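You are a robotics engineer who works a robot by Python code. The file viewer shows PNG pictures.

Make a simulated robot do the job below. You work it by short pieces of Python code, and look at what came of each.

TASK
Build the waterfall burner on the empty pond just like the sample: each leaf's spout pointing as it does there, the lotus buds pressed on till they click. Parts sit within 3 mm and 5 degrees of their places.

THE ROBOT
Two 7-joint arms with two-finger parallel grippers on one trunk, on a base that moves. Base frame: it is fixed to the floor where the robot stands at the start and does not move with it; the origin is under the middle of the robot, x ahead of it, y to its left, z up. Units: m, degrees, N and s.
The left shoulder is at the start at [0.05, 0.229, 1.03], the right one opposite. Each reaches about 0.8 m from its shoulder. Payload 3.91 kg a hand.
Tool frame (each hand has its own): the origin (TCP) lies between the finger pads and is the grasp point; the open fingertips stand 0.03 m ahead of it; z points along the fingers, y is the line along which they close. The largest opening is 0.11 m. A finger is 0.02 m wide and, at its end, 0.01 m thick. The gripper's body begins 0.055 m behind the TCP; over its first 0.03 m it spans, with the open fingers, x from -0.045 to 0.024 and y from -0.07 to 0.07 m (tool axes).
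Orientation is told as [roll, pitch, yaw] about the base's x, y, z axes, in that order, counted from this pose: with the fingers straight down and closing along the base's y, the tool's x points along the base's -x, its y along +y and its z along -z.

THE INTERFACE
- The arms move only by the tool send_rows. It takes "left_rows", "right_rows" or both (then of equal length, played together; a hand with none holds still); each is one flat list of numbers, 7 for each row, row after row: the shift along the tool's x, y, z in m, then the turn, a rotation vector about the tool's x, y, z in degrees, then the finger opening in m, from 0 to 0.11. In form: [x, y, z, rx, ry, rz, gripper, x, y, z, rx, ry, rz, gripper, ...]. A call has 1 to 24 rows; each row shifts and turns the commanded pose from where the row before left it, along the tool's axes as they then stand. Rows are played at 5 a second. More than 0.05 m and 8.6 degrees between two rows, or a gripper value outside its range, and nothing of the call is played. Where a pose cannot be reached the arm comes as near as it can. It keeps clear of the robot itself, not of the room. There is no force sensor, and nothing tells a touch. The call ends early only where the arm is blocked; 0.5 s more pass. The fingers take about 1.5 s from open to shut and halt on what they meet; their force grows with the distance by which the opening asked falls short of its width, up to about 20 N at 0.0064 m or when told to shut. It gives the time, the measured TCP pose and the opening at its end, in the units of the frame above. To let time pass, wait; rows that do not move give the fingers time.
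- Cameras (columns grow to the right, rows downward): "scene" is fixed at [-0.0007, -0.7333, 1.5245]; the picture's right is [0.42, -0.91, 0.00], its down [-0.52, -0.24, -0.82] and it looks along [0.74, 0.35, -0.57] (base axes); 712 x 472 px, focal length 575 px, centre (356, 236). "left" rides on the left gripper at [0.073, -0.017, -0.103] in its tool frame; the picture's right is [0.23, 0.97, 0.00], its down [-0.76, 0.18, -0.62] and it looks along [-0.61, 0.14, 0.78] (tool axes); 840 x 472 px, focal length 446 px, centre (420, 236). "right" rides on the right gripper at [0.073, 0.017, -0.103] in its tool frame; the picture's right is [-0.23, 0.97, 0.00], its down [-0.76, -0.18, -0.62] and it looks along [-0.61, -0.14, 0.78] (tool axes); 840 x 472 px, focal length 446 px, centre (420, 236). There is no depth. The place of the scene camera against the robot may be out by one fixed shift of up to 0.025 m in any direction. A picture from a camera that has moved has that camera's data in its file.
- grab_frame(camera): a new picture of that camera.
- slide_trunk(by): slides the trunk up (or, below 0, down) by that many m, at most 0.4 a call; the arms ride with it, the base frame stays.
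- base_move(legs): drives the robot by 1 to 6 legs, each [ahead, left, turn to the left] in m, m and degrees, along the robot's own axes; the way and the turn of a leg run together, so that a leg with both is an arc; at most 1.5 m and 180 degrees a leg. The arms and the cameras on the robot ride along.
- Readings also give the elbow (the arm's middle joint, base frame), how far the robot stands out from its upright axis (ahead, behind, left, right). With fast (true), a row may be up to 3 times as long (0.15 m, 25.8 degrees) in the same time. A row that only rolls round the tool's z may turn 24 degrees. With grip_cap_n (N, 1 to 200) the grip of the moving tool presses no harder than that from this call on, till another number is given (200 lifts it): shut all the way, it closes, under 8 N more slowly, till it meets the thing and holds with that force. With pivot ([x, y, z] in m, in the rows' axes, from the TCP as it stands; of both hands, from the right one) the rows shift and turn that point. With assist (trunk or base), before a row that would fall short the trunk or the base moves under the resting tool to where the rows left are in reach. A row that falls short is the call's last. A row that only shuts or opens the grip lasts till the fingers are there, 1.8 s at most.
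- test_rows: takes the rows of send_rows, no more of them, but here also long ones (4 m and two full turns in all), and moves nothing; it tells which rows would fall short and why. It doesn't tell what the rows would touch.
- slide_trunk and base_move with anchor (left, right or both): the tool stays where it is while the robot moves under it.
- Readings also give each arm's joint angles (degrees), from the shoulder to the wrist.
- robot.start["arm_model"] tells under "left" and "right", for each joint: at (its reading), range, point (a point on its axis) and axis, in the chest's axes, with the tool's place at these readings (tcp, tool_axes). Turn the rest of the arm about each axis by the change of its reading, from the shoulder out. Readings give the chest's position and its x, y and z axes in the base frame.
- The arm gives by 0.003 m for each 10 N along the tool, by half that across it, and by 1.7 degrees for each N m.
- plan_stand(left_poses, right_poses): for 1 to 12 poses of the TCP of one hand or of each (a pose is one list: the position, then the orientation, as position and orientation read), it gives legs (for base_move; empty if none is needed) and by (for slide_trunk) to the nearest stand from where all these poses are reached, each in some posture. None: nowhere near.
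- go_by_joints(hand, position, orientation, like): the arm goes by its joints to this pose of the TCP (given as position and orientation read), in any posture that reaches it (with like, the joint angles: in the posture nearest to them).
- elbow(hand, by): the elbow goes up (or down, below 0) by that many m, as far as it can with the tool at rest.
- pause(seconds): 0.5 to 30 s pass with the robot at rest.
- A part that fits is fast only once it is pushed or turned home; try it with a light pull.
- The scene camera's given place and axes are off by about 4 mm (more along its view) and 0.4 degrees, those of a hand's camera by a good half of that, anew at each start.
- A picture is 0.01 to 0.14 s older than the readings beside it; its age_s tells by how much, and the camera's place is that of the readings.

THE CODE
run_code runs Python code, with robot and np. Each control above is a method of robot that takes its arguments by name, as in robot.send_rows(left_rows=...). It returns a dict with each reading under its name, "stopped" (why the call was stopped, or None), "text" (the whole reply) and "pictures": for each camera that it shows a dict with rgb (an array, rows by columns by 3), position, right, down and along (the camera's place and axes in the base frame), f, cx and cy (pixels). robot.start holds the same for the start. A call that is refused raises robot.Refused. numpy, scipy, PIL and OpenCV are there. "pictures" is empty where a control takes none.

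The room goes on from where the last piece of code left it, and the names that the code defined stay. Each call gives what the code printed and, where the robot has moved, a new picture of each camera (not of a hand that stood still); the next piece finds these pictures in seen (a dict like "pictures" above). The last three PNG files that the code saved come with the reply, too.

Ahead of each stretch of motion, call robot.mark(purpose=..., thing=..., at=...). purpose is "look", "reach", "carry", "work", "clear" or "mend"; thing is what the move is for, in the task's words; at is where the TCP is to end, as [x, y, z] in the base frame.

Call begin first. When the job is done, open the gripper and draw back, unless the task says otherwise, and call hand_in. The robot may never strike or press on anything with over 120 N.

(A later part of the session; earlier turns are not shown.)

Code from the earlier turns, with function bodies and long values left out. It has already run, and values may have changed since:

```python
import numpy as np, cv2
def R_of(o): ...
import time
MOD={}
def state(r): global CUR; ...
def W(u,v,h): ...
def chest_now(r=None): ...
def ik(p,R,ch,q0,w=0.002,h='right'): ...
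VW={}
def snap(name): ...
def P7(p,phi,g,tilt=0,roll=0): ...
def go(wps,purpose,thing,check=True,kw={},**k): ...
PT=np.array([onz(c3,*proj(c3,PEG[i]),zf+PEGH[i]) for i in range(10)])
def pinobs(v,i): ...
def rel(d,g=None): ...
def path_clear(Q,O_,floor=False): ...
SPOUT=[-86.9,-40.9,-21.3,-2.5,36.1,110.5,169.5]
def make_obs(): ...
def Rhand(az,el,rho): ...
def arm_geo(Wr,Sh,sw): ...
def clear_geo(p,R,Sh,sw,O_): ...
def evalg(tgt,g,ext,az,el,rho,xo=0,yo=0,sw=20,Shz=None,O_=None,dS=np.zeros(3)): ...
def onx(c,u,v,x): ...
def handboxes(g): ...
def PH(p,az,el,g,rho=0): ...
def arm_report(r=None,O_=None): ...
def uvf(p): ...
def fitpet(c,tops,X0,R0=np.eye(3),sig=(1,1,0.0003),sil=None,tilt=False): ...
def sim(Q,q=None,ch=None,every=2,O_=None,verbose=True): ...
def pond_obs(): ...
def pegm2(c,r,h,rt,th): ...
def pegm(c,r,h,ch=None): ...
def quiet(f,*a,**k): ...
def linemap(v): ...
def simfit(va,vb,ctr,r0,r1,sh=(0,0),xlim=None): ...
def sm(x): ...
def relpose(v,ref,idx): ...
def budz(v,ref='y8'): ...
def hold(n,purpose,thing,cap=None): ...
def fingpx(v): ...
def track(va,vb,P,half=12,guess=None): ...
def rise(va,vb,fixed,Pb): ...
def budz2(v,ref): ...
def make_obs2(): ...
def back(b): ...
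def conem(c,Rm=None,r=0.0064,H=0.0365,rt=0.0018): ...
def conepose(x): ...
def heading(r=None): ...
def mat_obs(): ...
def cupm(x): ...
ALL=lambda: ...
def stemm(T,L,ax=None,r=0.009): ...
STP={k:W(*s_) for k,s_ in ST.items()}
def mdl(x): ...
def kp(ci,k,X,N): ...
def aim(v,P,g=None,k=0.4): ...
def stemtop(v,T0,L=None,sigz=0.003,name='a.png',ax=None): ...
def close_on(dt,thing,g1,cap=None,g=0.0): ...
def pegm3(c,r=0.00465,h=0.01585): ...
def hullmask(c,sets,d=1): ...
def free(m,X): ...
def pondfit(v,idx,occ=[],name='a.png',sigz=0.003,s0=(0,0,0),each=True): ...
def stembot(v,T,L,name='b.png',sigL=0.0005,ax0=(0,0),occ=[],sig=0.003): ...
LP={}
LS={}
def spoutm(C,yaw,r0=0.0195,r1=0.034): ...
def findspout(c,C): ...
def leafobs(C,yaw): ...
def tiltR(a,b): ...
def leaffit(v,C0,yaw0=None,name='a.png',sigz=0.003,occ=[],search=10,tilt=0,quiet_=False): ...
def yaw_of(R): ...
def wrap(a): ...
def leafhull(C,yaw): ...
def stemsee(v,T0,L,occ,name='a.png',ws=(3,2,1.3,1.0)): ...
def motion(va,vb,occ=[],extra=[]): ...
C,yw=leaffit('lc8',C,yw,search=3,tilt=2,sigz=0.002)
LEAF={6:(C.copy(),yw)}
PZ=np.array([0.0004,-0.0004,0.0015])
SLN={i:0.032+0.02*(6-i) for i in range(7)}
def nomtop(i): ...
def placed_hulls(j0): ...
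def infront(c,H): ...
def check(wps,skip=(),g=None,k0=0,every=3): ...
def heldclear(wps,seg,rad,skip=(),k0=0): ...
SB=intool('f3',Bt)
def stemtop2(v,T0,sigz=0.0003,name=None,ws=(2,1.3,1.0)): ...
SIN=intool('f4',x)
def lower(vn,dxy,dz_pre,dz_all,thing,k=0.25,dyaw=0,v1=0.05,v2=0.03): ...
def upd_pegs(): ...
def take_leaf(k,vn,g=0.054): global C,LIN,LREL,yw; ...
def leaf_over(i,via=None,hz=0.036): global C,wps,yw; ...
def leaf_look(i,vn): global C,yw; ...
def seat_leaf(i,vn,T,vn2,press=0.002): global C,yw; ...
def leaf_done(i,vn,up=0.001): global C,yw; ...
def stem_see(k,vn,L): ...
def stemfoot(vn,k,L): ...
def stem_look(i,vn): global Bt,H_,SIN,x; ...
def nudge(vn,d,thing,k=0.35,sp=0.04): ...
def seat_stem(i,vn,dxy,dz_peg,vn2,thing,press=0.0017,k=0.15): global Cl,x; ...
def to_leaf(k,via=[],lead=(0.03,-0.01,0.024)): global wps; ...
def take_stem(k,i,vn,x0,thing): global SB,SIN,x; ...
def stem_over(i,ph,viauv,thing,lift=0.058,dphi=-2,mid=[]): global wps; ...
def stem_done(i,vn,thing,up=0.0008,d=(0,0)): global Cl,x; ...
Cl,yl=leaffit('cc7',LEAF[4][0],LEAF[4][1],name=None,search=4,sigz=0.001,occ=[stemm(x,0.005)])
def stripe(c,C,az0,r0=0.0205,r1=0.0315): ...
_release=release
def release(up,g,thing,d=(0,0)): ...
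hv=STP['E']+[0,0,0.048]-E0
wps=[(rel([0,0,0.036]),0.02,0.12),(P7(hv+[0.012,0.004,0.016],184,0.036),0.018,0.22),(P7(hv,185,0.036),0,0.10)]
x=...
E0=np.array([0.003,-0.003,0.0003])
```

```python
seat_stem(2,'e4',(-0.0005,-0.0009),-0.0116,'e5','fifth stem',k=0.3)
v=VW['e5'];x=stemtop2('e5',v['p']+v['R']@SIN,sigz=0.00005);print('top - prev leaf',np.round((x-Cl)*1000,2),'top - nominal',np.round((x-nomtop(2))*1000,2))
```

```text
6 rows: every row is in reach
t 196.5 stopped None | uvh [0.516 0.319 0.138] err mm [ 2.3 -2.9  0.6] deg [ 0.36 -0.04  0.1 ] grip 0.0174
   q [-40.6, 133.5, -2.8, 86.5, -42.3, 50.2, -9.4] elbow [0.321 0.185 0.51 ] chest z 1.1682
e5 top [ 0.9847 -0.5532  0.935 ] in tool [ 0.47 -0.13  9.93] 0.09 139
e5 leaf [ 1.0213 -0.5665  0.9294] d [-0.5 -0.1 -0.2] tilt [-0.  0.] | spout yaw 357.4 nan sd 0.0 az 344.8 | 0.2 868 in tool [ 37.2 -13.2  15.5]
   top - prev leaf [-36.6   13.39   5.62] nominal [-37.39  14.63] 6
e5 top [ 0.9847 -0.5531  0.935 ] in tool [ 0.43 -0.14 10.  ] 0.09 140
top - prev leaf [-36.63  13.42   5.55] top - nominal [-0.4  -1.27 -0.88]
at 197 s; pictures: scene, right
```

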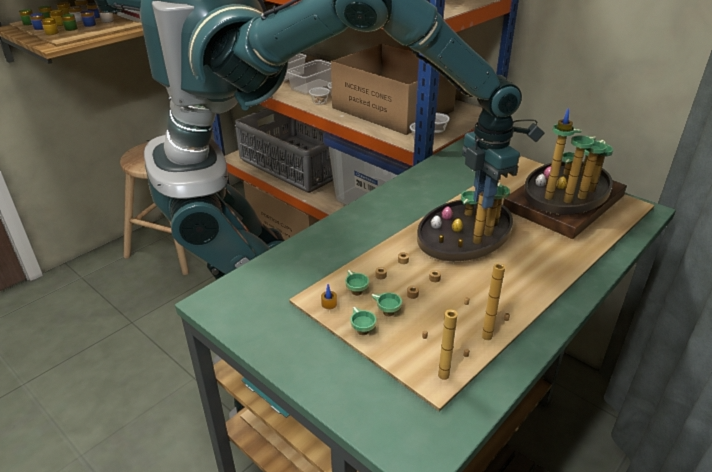

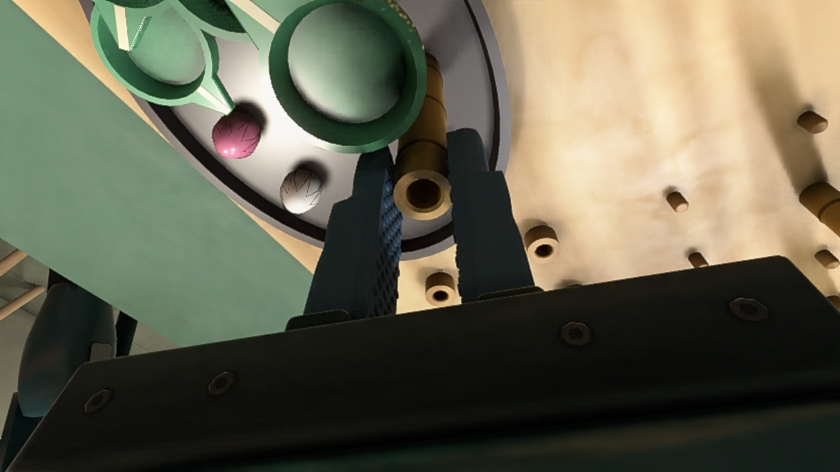

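```python
t=stem_done(2,'e6','fifth stem',up=0.0004,d=(-0.0004,0.0006))
k='a';E0=np.array([0.0025,-0.0015,0.0])
if abs(t[1])<0.0028 and to_leaf(k,[(P7(W(0.44,0.295,0.17),176,0.036),0.05,0.22)],lead=(0.022,-0.012,0.03))>0.008:
    r=go(wps,'reach','leaf');c=snap('la1');LP[k],LS[k]=leaffit('la1',LP[k],LS[k],sigz=0.001)
```

```text
t 197.2 stopped None | uvh [0.518 0.319 0.138] err mm [ 4.5 -4.   0.5] deg [ 0.44 -0.1   0.1 ] grip 0.0264
   q [-40.6, 133.4, -2.8, 86.5, -42.3, 50.1, -9.3] elbow [0.317 0.183 0.508] chest z 1.1681
e6 top [ 0.9854 -0.5524  0.935 ] in tool [-0.01 -1.16  9.4 ] 0.13 210
e6 leaf [ 1.0219 -0.5668  0.9299] d [ 0.1 -0.4  0.3] tilt [-0.  0.] | spout yaw 357.4 nan sd 0.0 az 344.8 | 0.21 872 in tool [ 37.3 -13.4  14.5]
   top - prev leaf [-36.56  14.39   5.13] nominal [-37.39  14.63] 6
   top - nominal [ 0.31 -0.58 -0.85]
16 rows; hand [(0.015, 't-', 'st2'), (0.015, 't+', 'st2'), (0.018, 't-', 'cup')] arm [(0.188, 'fore2', 'cup')] 
   joints min [ -33.  126.  -74.   89.  -73.   29. -105.    0.] max [ 16. 134.  -6. 123. -43.  54. -11.   0.]
16 rows: every row is in reach
t 200.8 stopped None | uvh [0.246 0.23  0.078] err mm [ 3.  -0.2 -0.6] deg [ 0.24 -0.18  0.05] grip 0.0535
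   q [17.5, 126.9, -75.1, 122.1, -74.0, 30.5, -104.7] elbow [0.123 0.132 0.525] chest z 1.1668
la1 leaf [ 0.7531 -0.3865  0.837 ] d [-0.1 -0.  -0.2] tilt [-0.  0.] | spout yaw 53.4 53.5 sd 160.06 az 288.8 | 0.13 776 in tool [-1.8  0.7 46.9]
at 201 s; pictures: scene, right, b.png, a.png
```

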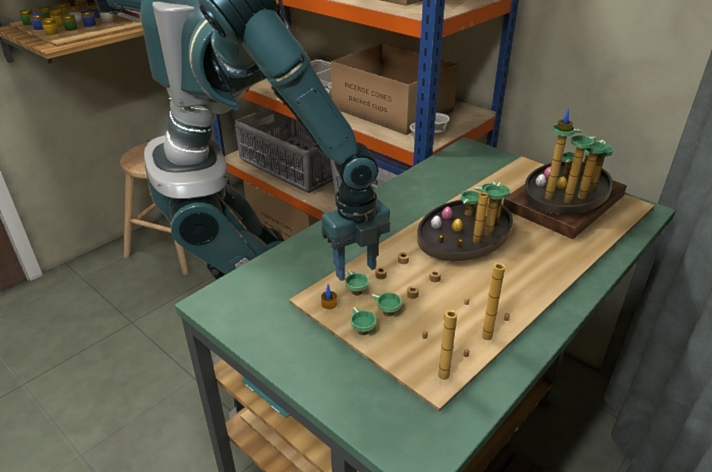

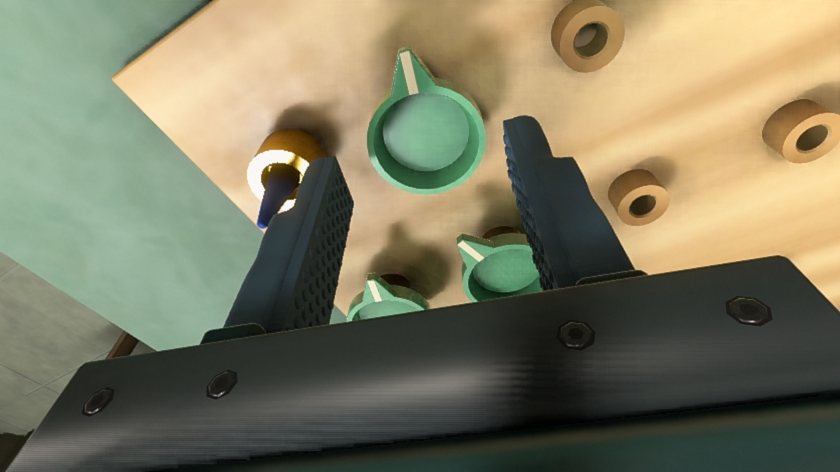

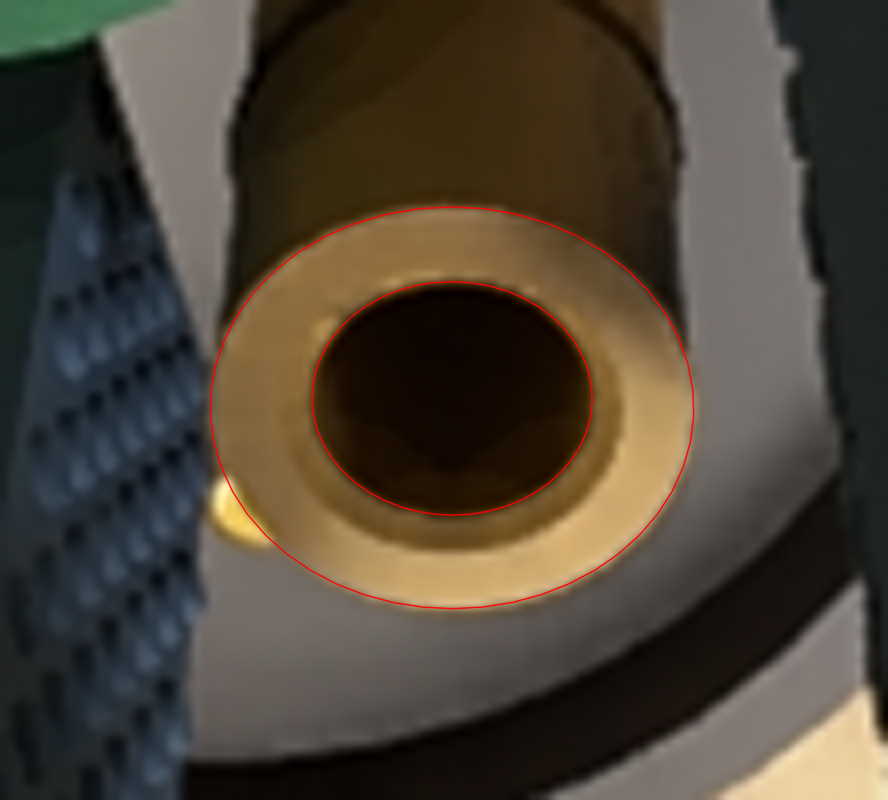

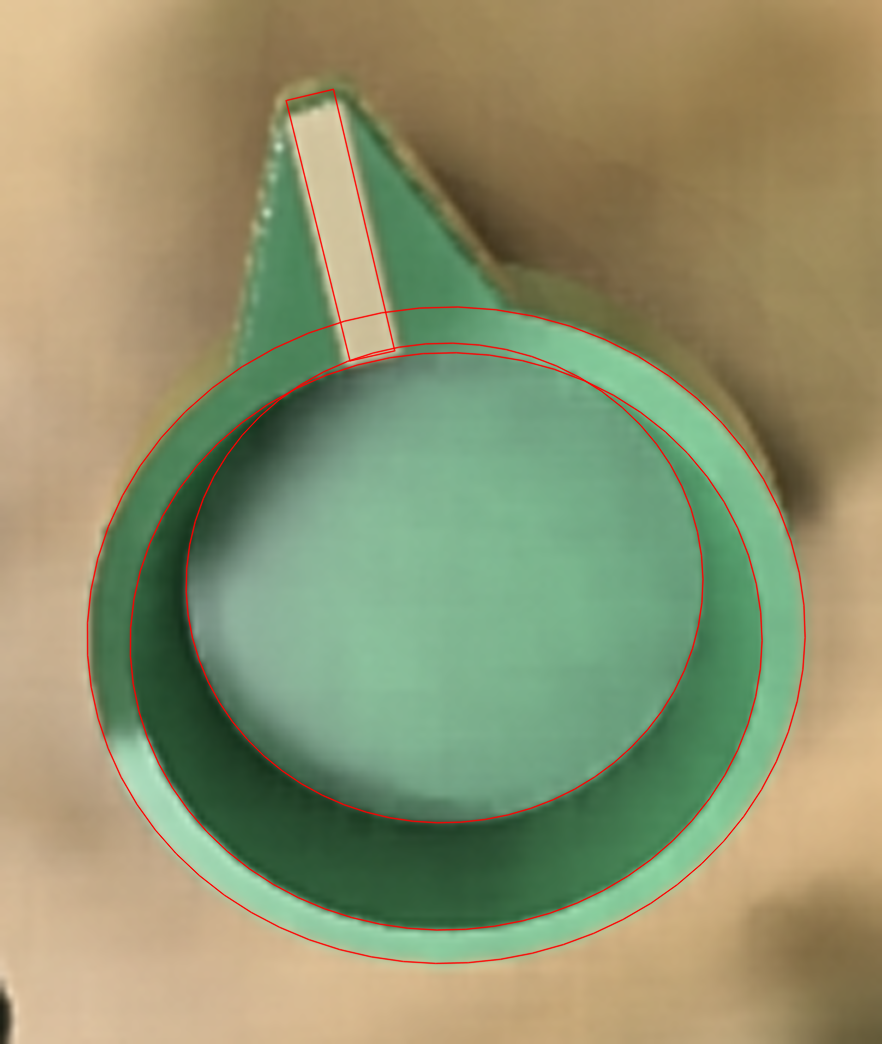

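```python
take_leaf('a','la1',g=0.053)
E0=np.array([0.0033,-0.003,0.0005])
if abs(leaffit.tilt).max()<2 and leaf_over(2,via=[(P7(W(0.45,0.297,0.185),163,0),0.04,0.22)])>0.006:
    r=go(wps,'carry','leaf');est=leaf_look(2,'la4')
```

```text
[(0.01, 't-', 'cup'), (0.017, 'f-', 'cup'), (0.045, 't+', 'Le')]
3 rows: every row is in reach
t 201.7 stopped None | uvh [0.247 0.234 0.051] err mm [ 3.  -3.  -0.6] deg [ 0.3  -0.1  -0.15] grip 0.0535
   q [14.4, 122.2, -74.9, 119.9, -78.7, 27.6, -100.1] elbow [0.13  0.148 0.504] chest z 1.1668
la2 leaf [ 0.7525 -0.3878  0.8367] d [-0.6 -1.4 -0.4] tilt [-0.  0.] | spout yaw 53.4 53.4 sd 163.81 az 288.8 | 0.16 820 in tool [-0.4 -1.2 20.2]
t 202.7 stopped None | uvh [0.246 0.232 0.052] err mm [ 3.4 -1.5  0.2] deg [ 0.3  -0.1  -0.25] grip 0.0437
   q [14.5, 122.2, -75.1, 119.7, -78.5, 27.7, -100.5] elbow [0.13  0.148 0.504] chest z 1.1668
la3 leaf [ 0.7538 -0.387   0.8375] d [1.3 0.8 0.9] tilt [-0.3 -0.1] | spout yaw 53.7 53.7 sd 156.2 az 288.5 | 0.13 717 in tool [ 0.7 -0.  20.1]
in hand [ 0.7 -0.  20.1] spout rel -179.77
phi 183.7
14 rows; hand [(0.023, 't-', 'cup'), (0.028, 't+', 'st2'), (0.029, 't-', 'st2')] arm [(0.196, 'fore2', 'cup')] 
   joints min [ -33.  128.  -75.   88.  -73.   32. -108.    0.] max [ 22. 137.  -7. 124. -39.  55. -29.   0.]
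   held [(0.024, 'st2'), (0.029, 'lf3'), (0.044, 'st3'), (0.054, 'lf4')]
   held [(0.012, 'st2'), (0.02, 'lf3'), (0.039, 'st3'), (0.055, 'Le')]
14 rows: every row is in reach
t 206.1 stopped None | uvh [0.517 0.318 0.186] err mm [ 2.6 -2.1  1.5] deg [ 0.35  0.08 -0.07] grip 0.0437
   q [-33.3, 133.1, -2.6, 87.1, -44.0, 57.3, -26.1] elbow [0.299 0.178 0.524] chest z 1.1671
la4 leaf [ 0.9856 -0.552   0.9715] d [-0.1  0.   0.1] tilt [0.4 0.6] | spout yaw -21.5 -21.5 sd 165.61 az 3.7 | 0.16 738 in tool [ 0.7  0.  20. ]
la4 leaf [ 1.0212 -0.5667  0.9295] d [-0.7  0.2 -0.3] tilt [-0.  0.] | spout yaw 357.4 nan sd 0.0 az 344.8 | 0.15 527 in tool [39.3  0.7 61.9]
no pegs none in view
   stem top - leaf by prev leaf [ -0.97  -0.29 -36.87]
   stem top - leaf by reading [ -0.24  -0.44 -36.54]
   spout err -0.21
at 206 s; pictures: scene, right, a.png
```

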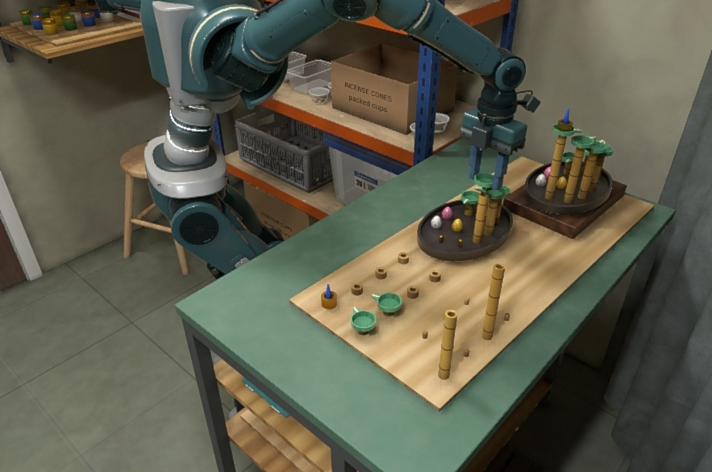

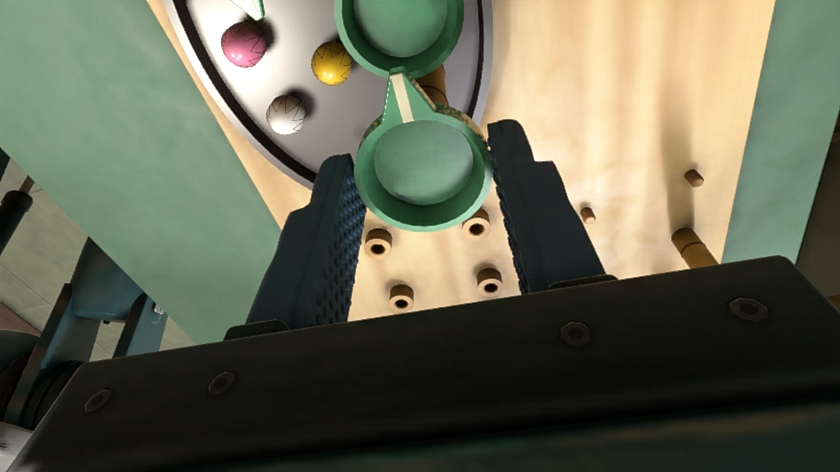

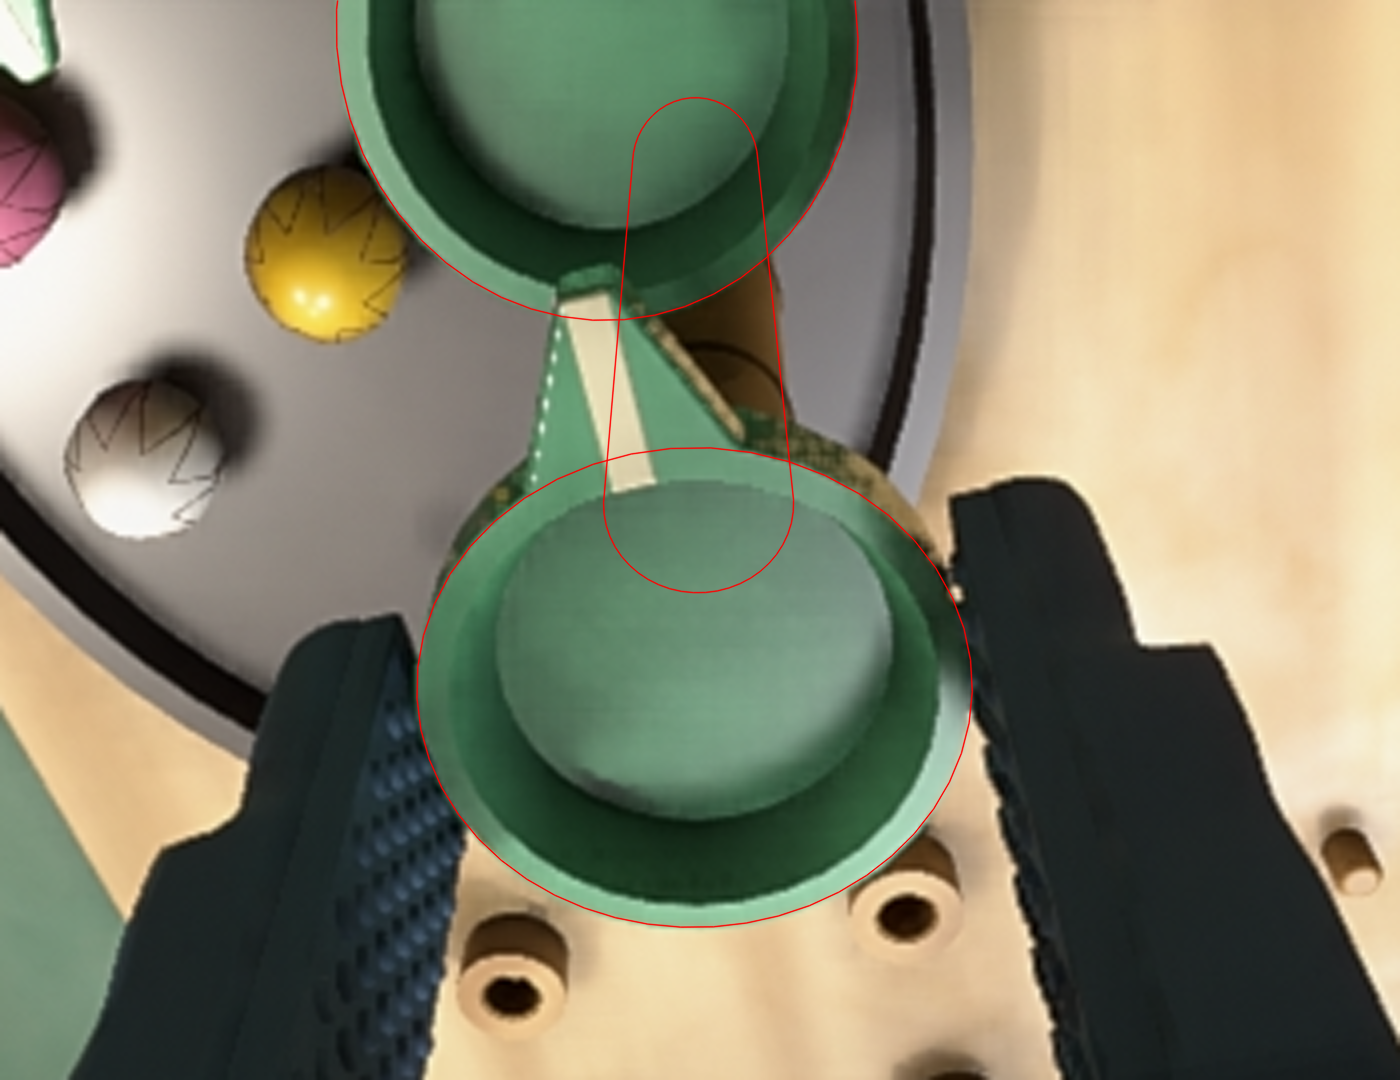

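```python
seat_leaf(2,'la4',C+[-0.0009,-0.0002,-0.0368],'la5',press=0.0015)
```

```text
5 rows: every row is in reach
t 207.4 stopped None | uvh [0.517 0.319 0.164] err mm [ 3.5 -3.5  3.9] deg [ 0.35  0.08 -0.18] grip 0.0437
   q [-36.7, 132.3, -1.8, 86.8, -44.7, 54.5, -26.0] elbow [0.305 0.185 0.518] chest z 1.1672
la5 leaf [ 0.9855 -0.553   0.9494] d [-0.1  0.   0.1] tilt [0.4 0.4] | spout yaw -21.4 -21.4 sd 165.68 az 3.6 | 0.15 737 in tool [ 0.7 -0.  20. ]
la5 leaf [ 1.0216 -0.5664  0.9293] d [-0.3  0.5 -0.6] tilt [-0.  0.] | spout yaw 357.4 nan sd 0.0 az 344.8 | 0.23 592 in tool [39.3 -0.7 40.1]
   leaf - prev leaf [-36.16  13.39  20.11] nominal [-37.39  14.63] 20 | leaf - stem top [ 0.1  -0.54 14.4 ] spout err -0.12
at 207 s; pictures: scene, right
```

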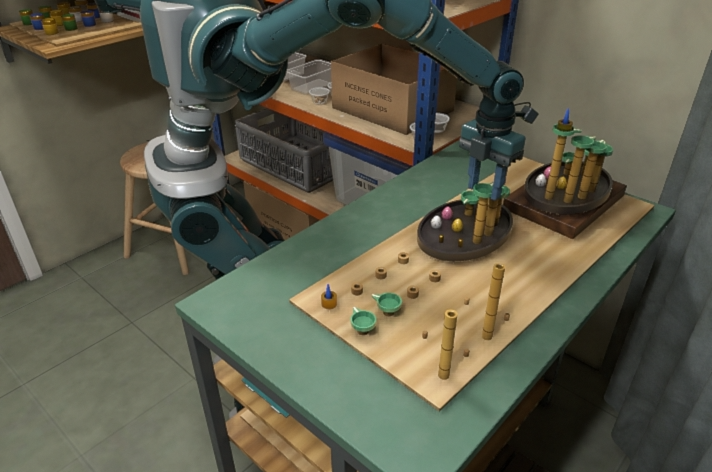

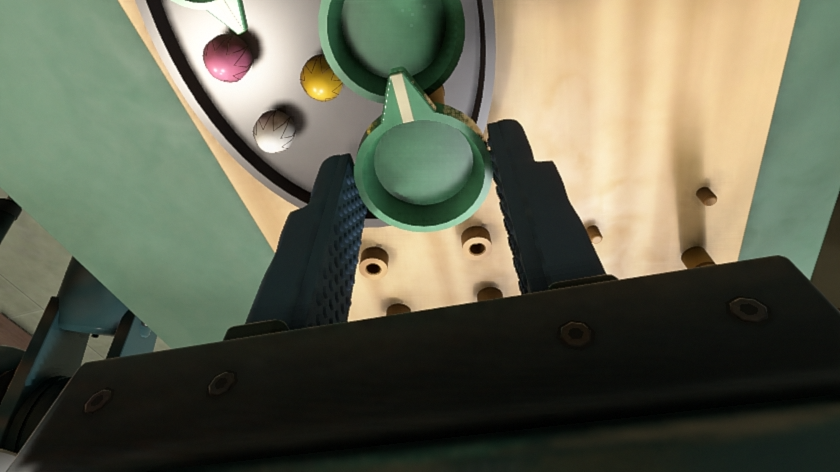

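```python
leaf_done(2,'la6',up=0.002)
print(MOD['right']['rng'],CUR["right joints allow a turn about the tool's z of"])
ch=chest_now()
for i,phs in((1,(33,38,43,48)),(0,(60,69,80,89))):
    O_=dict(ALL());O_.pop('pegs')
    if i==0:O_['lf1']=leafobs(nomtop(1)+[0,0,0.014],SPOUT[1])
    for ph in phs:
        q=np.array(CUR['right_joint angles'],float)
        for p_ in np.linspace(184,ph,8):
            z=P7(nomtop(i)+[0,0,0.025],p_,0.026);q,e=ik(z[:3],R_of(z[3:6]),ch,q,0.02)
        print(i,ph,np.round(q),round(e,1),path_clear([P7(nomtop(i)+[0,0,0.010],ph,0.026)],O_))
```

```text
t 208.1 stopped None | uvh [0.515 0.318 0.161] err mm [ 2.  -1.9 -0.4] deg [ 0.41 -0.05 -0.18] grip 0.0566
   q [-36.5, 132.3, -2.0, 87.1, -44.8, 54.2, -25.9] elbow [0.305 0.185 0.518] chest z 1.1671
la6 leaf [ 0.9844 -0.5521  0.9492] d [-1.   0.9 -0.2] tilt [0.  0.2] | spout yaw -21.5 -21.5 sd 150.87 az 3.7 | 0.13 870 in tool [ 0.7  0.1 18.7]
la6 leaf [ 1.0211 -0.5662  0.9292] d [-0.9  0.6 -0.7] tilt [-0.  0.] | spout yaw 357.4 nan sd 0.0 az 344.8 | 0.22 631 in tool [40.  -0.1 38.7]
   leaf - prev leaf [-36.64  14.16  20.06] nominal [-37.39  14.63] spout err -0.2
[[ -66.  170.]
 [ -23.  147.]
 [-147.  147.]
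 [   2.  144.]
 [-164.  164.]
 [-115.  115.]
 [-172.  172.]] [210.0, -160.0]
1 33 [ -23.  113.    5.   96.  -70.   69. -164.] 0.0 [(0.008, 't+', 'lf2'), (0.013, 't-', 'lf2'), (0.016, 'f+', 'lf2')]
1 38 [ -23.  113.    4.   96.  -69.   69. -159.] 0.0 [(0.007, 't+', 'lf2'), (0.015, 't-', 'lf2'), (0.015, 'f+', 'lf2')]
1 43 [ -23.  114.    4.   96.  -69.   68. -154.] 0.0 [(0.006, 't+', 'lf2'), (0.015, 'f+', 'lf2'), (0.016, 't-', 'lf2')]
1 48 [ -23.  114.    3.   96.  -69.   68. -149.] 0.0 [(0.004, 't+', 'lf2'), (0.014, 'f+', 'lf2'), (0.017, 't-', 'lf2')]
0 60 [ -10.  117.   -7.  106.  -68.   68. -132.] 0.0 [(0.009, 't-', 'lf1'), (0.013, 't+', 'lf1'), (0.016, 'f-', 'lf1')]
0 69 [ -10.  118.   -7.  106.  -67.   67. -124.] 0.0 [(0.011, 't+', 'lf1'), (0.011, 't-', 'lf1'), (0.017, 'f+', 'lf1')]
0 80 [ -10.  119.   -8.  106.  -66.   65. -114.] 0.0 [(0.008, 't+', 'lf1'), (0.014, 't-', 'lf1'), (0.015, 'f+', 'lf1')]
0 89 [ -11.  120.   -9.  106.  -65.   64. -105.] 0.0 [(0.006, 't+', 'lf1'), (0.014, 'f+', 'lf1'), (0.017, 't-', 'lf1')]
at 208 s; pictures: scene, right
```

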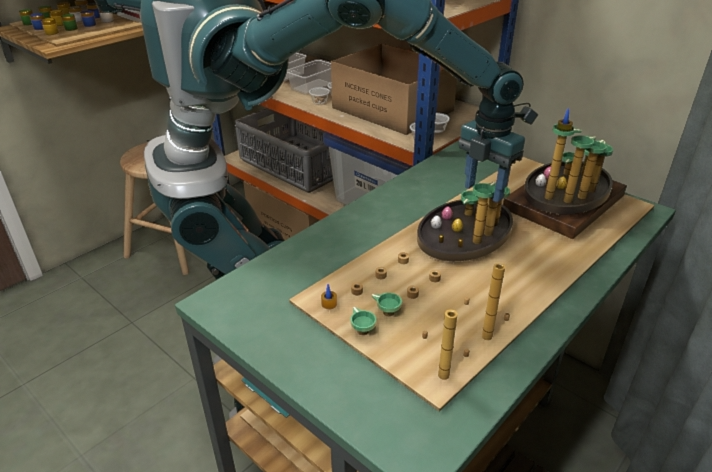

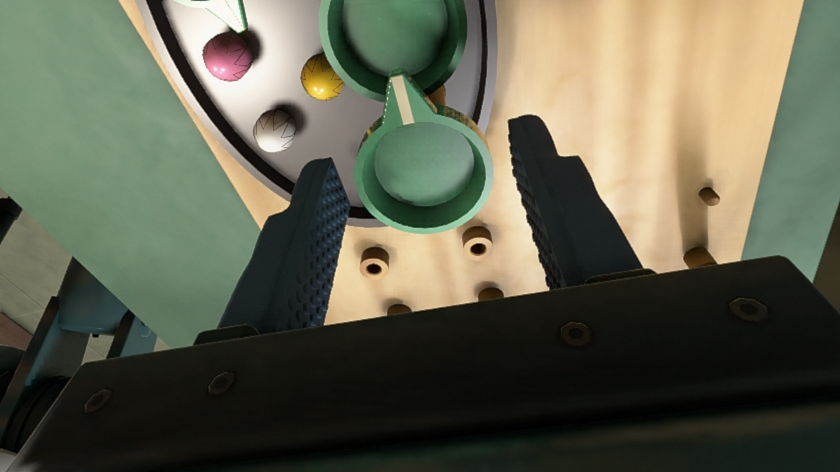

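```python
E0=np.array([0.003,-0.0024,-0.0005])
hv=STP['B']+[0,0,0.048]-E0
wps=[(rel([0,0,0.038]),0.02,0.12),(P7(W(0.25,0.41,0.205),122,0.036),0.05,0.22),(P7(hv+[0,0,0.010],110,0.036),0.009,0.16),(P7(hv,110,0.036),0,0.10)]
if check(wps,k0=2)>0.012:
    r=go(wps,'reach','sixth stem');arm_report(O_=ALL())
    c=snap('b1');x=stem_see('B','b1',SLN[1])
```

```text
14 rows; hand [(0.019, 't+', 'B'), (0.022, 't-', 'B'), (0.023, 't+', 'B')] arm [(0.2, 'wrist', 'D')] 
   joints min [ -27.  108.  -55.   55.  -56.   59. -147.    0.] max [ 20. 131.  -6.  91. -46.  75. -31.   0.]
14 rows: every row is in reach
t 211.5 stopped None | uvh [0.188 0.471 0.182] err mm [ 3.2 -3.3 -0.7] deg [ 0.36 -0.03 -0.2 ] grip 0.036
   q [21.2, 106.5, -53.0, 53.7, -58.3, 76.2, -145.7] elbow [0.133 0.184 0.436] chest z 1.1671
   clear arm [(0.196, 'wrist', 'D'), (0.2, 'fore2', 'B')] hand [(0.02, 't-', 'B'), (0.02, 't+', 'B'), (0.046, 'f-', 'B')]
b1 top [ 0.625  -0.5971  0.9404] in tool [-0.68  0.27 46.75] 0.11 182
b1 bottom [ 0.625  -0.5975  0.8085] lean mm [ 4.0000e-02 -4.7000e-01  1.3188e+02] 0.34 171
at 212 s; pictures: scene, right, a.png
```

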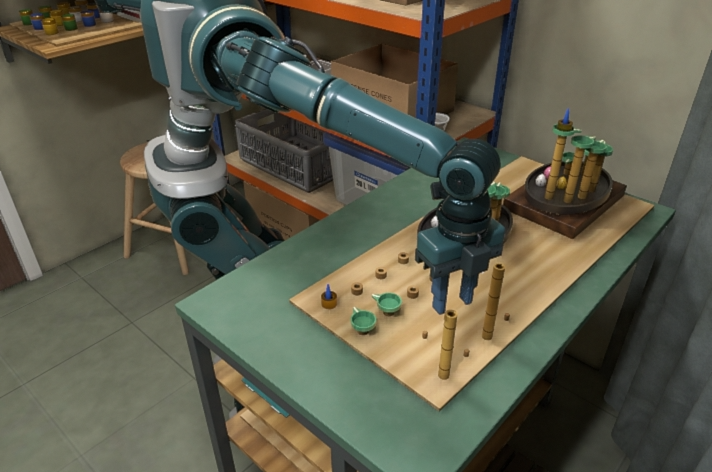

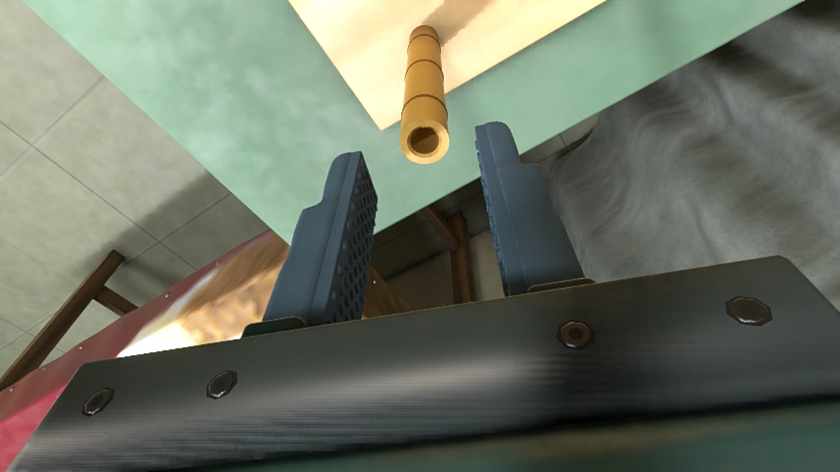

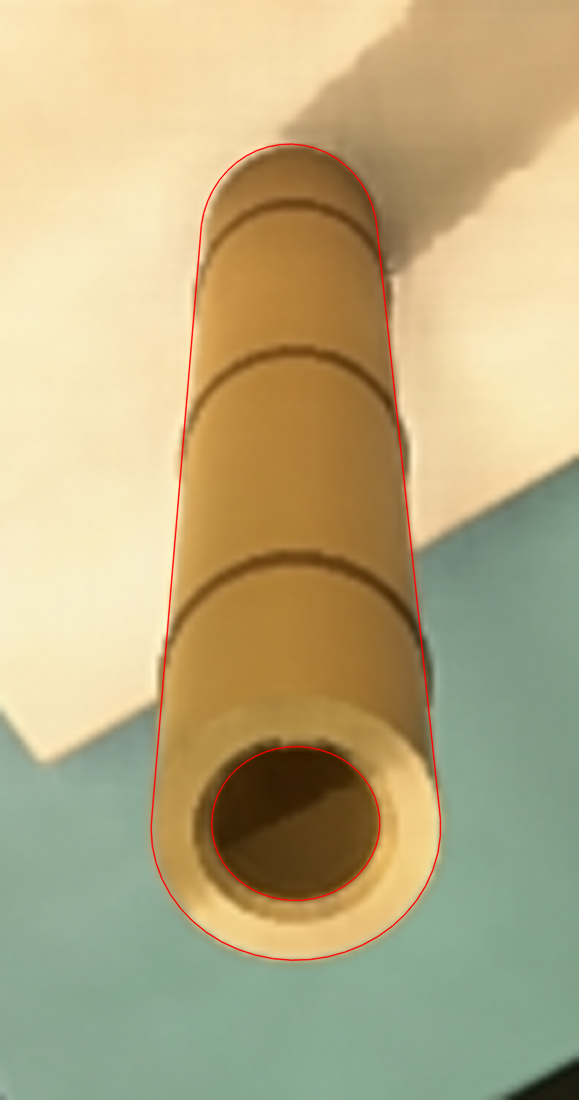

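```python
take_stem('B',1,'b1',x,'sixth stem')
E0=np.array([0.0028,-0.0022,0.0003])
if np.hypot(SB[0],SB[1])<0.004 and stem_over(1,39,(0.446,0.324),'sixth stem',dphi=6)>0.006:
    r=go(wps,'carry','sixth stem');est=stem_look(1,'b4')
```

```text
[(0.071, 'body', 'D'), (0.08, 'f+', 'D'), (0.084, 't+', 'D')]
4 rows: every row is in reach
t 213.0 stopped None | uvh [0.188 0.472 0.146] err mm [ 3.  -3.4  0.4] deg [ 0.36 -0.03 -0.2 ] grip 0.0279
   q [21.3, 103.4, -56.4, 52.8, -57.6, 72.2, -146.4] elbow [0.134 0.19  0.417] chest z 1.1671
b2 top [ 0.6256 -0.5977  0.9405] in tool [ 0.9   0.58 10.55] 0.17 209
t 214.0 stopped None | uvh [0.189 0.472 0.144] err mm [ 3.4 -3.4 -0.9] deg [ 0.36 -0.03 -0.2 ] grip 0.0175
   q [21.3, 103.6, -56.5, 53.1, -57.6, 72.1, -146.2] elbow [0.134 0.19  0.417] chest z 1.1671
b3 top [ 0.6255 -0.5978  0.94  ] in tool [-0.16 -0.3  10.52] 0.17 126
b3 bottom [ 0.6257 -0.5981  0.808 ] lean mm [  0.19  -0.26 132.  ] 0.31 205
in hand top [-0.2 -0.3 10.5] bottom [ -0.9   0.3 142.5]
14 rows; hand [(0.018, 't+', 'lf2'), (0.02, 't+', 'lf2'), (0.022, 't+', 'lf2')] arm [(0.17, 'wrist', 'D')] 
   joints min [ -20.  103.  -58.   54.  -78.   72. -157.    0.] max [  22.  113.    7.   97.  -56.   83. -146.    0.]
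   held [(0.009, 'lf2'), (0.012, 'pegs'), (0.023, 'st2'), (0.028, 'rim')]
14 rows: every row is in reach
t 217.3 stopped None | uvh [0.479 0.302 0.188] err mm [ 3.  -2.4  0.2] deg [ 0.28 -0.06 -0.1 ] grip 0.0175
   q [-22.9, 108.2, 11.2, 96.2, -74.0, 76.0, -156.5] elbow [0.201 0.205 0.445] chest z 1.1662
b4 top [ 0.9541 -0.5251  0.9834] in tool [-0.15 -0.22 10.51] 0.21 131
b4 bottom [ 0.9549 -0.5247  0.8514] lean mm [  0.79   0.35 132.  ] 0.14 172
   bottom in tool [ -0.63   0.24 142.51] was [ -0.95   0.27 142.52]
no pegs none in view
own peg hidden
b4 leaf [ 0.9839 -0.5511  0.9499] d [-0.5  1.   0.6] tilt [-0. -0.] | spout yaw -18.9 -18.7 sd 2.09 az 1.1 | 0.12 166 in tool [-38.3  10.4  43.9]
   peg - bottom by prev leaf [ -1.33  -0.14 -11.65]
   peg - bottom by reading [ -0.15  -0.86 -11.73]
at 217 s; pictures: scene, right, a.png
```

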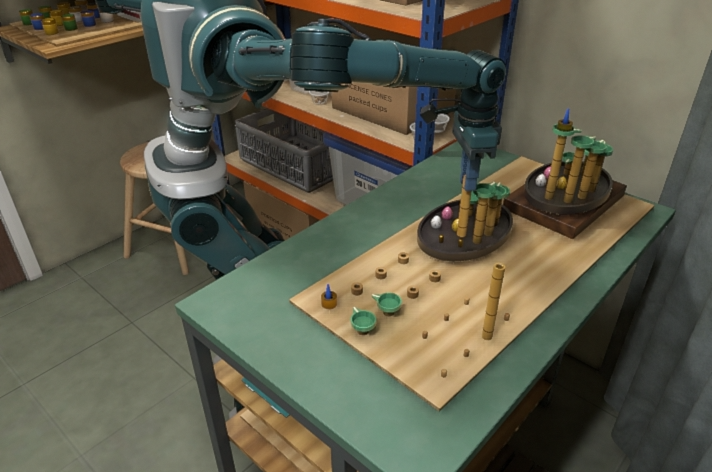

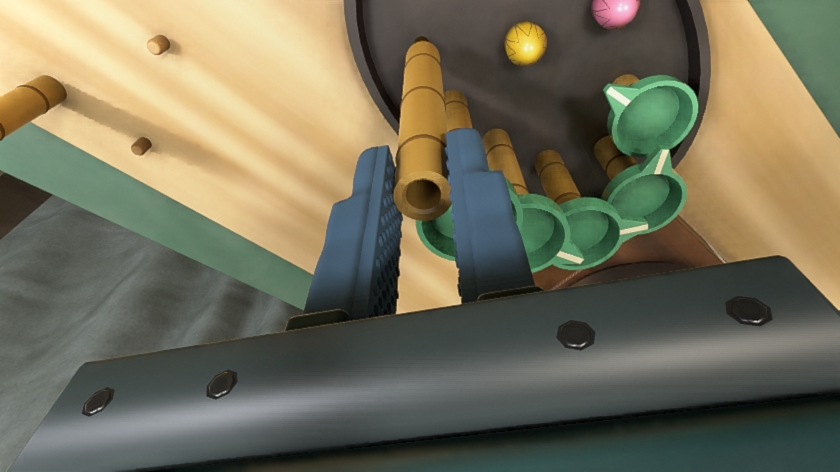

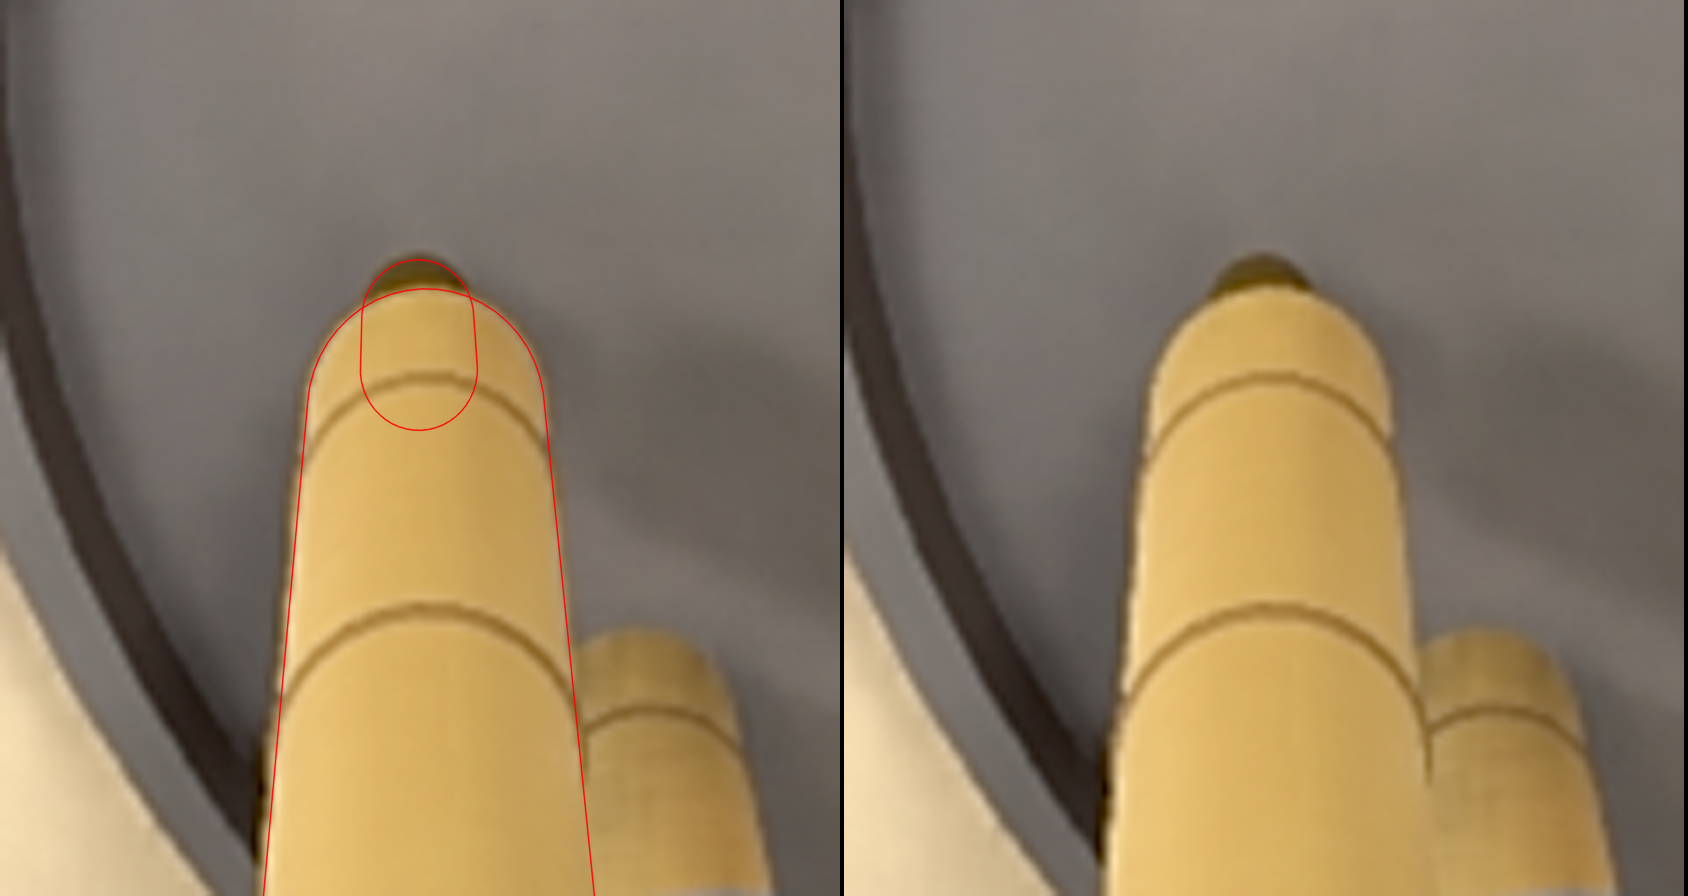

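```python
r=lower('b4',(-0.0004,-0.0004),-0.0085,-0.0117-0.01585-0.0017,'sixth stem',k=0.3,v1=0.04)
c=snap('b5');v=VW['b5'];x=stemtop2('b5',v['p']+v['R']@SIN,sigz=0.0001);print('top - nominal',np.round((x-nomtop(1))*1000,2))
Bt=stembot('b5',x,SLN[1],name='a.png',sigL=0.0001);print('foot - peg',np.round((Bt-PT[1]-PZ)*1000,2))
```

```text
6 rows: every row is in reach
t 218.7 stopped None | uvh [0.479 0.303 0.158] err mm [ 2.1 -2.9  0.1] deg [ 0.36 -0.   -0.2 ] grip 0.0175
   q [-27.9, 108.1, 11.4, 95.9, -74.8, 71.5, -156.5] elbow [0.208 0.212 0.439] chest z 1.1662
b5 top [ 0.953  -0.5262  0.9541] in tool [-0.12 -0.24 10.51] 0.2 135
top - nominal [-1.74 -0.67 -1.77]
b5 bottom [ 0.954  -0.526   0.8221] lean mm [  0.97   0.29 132.  ] 0.14 206
foot - peg [ -0.77  -0.37 -17.56]
at 219 s; pictures: scene, right, a.png
```

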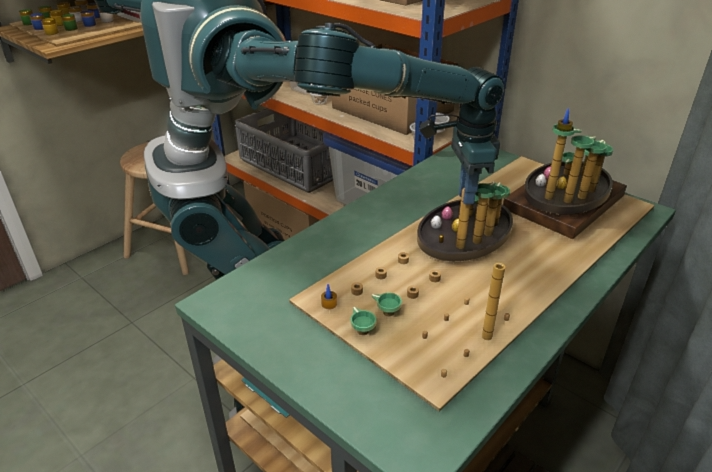

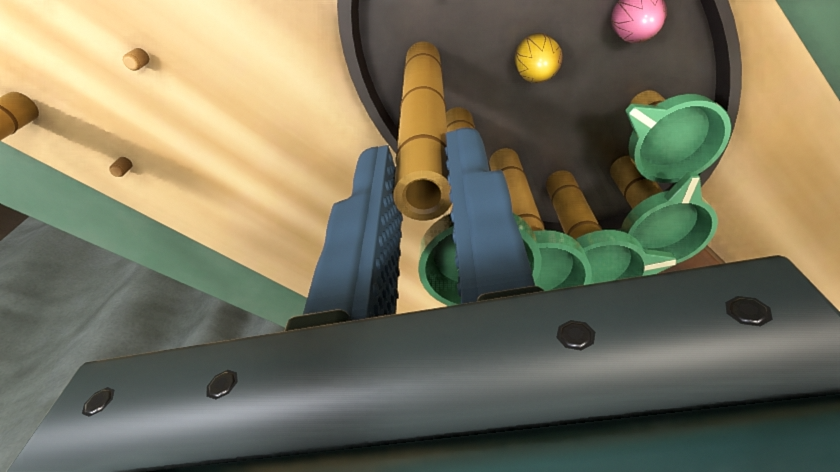

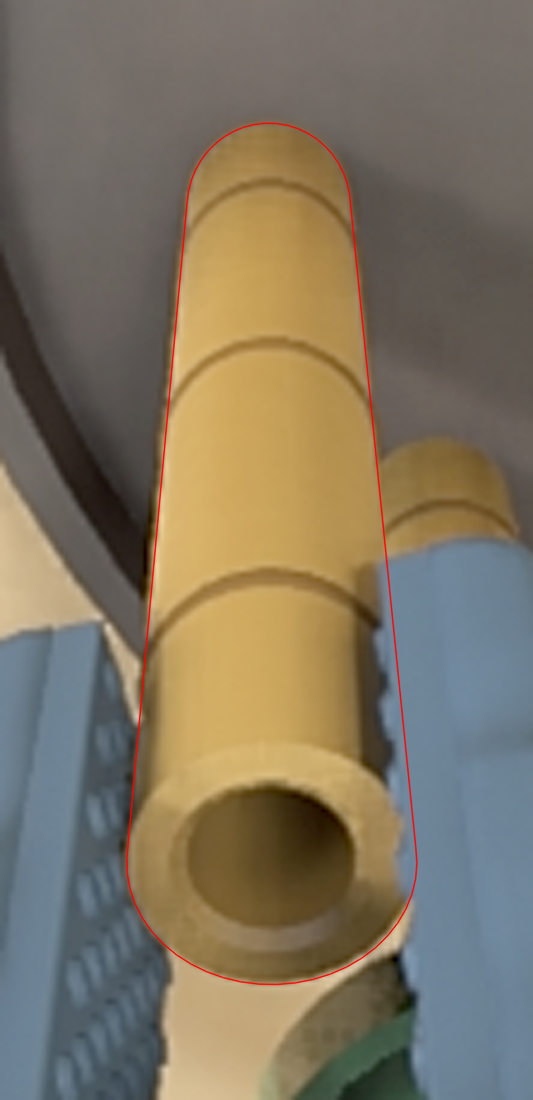

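```python
Cl,yl=leaffit('b5',LEAF[2][0],LEAF[2][1],name=None,search=4,sigz=0.001,occ=[stemm(x,0.005)]);print('top - prev leaf',np.round((x-Cl)*1000,2))
LEAF2=LEAF[2]
t=stem_done(1,'b6','sixth stem',up=-0.0008,d=(0.0008,0.0003))
Bt=stembot('b6',x,SLN[1],name='a.png',sigL=0.0001);print('foot - peg',np.round((Bt-PT[1]-PZ)*1000,2))
```

```text
b5 leaf [ 0.9835 -0.5513  0.9492] d [-0.9  0.8 -0. ] tilt [ 0. -0.] | spout yaw -19.0 -18.7 sd 3.48 az 1.2 | 0.13 273 in tool [-37.8  11.7  15.3]
top - prev leaf [-30.54  25.06   4.87]
t 219.4 stopped None | uvh [0.48  0.303 0.158] err mm [ 3.1 -3.6  0.6] deg [ 0.31  0.08 -0.2 ] grip 0.0264
   q [-28.3, 108.4, 11.5, 95.9, -74.7, 71.2, -156.3] elbow [0.211 0.209 0.44 ] chest z 1.1662
b6 top [ 0.9543 -0.5265  0.9541] in tool [-0.3  -0.85  9.64] 0.21 204
b6 leaf [ 0.9842 -0.5516  0.9494] d [-0.2  0.5  0.1] tilt [-0. -0.] | spout yaw -15.3 -15.4 sd 4.09 az 357.5 | 0.15 265 in tool [-37.7  10.6  14.2]
   top - prev leaf [-29.92  25.09   4.74] nominal [-30.33  26.27] 6
   top - nominal [-0.41 -0.94 -1.74]
b6 bottom [ 0.9546 -0.5262  0.8221] lean mm [  0.32   0.28 132.  ] 0.16 218
foot - peg [ -0.09  -0.66 -17.53]
at 219 s; pictures: scene, right, b.png, a.png
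```

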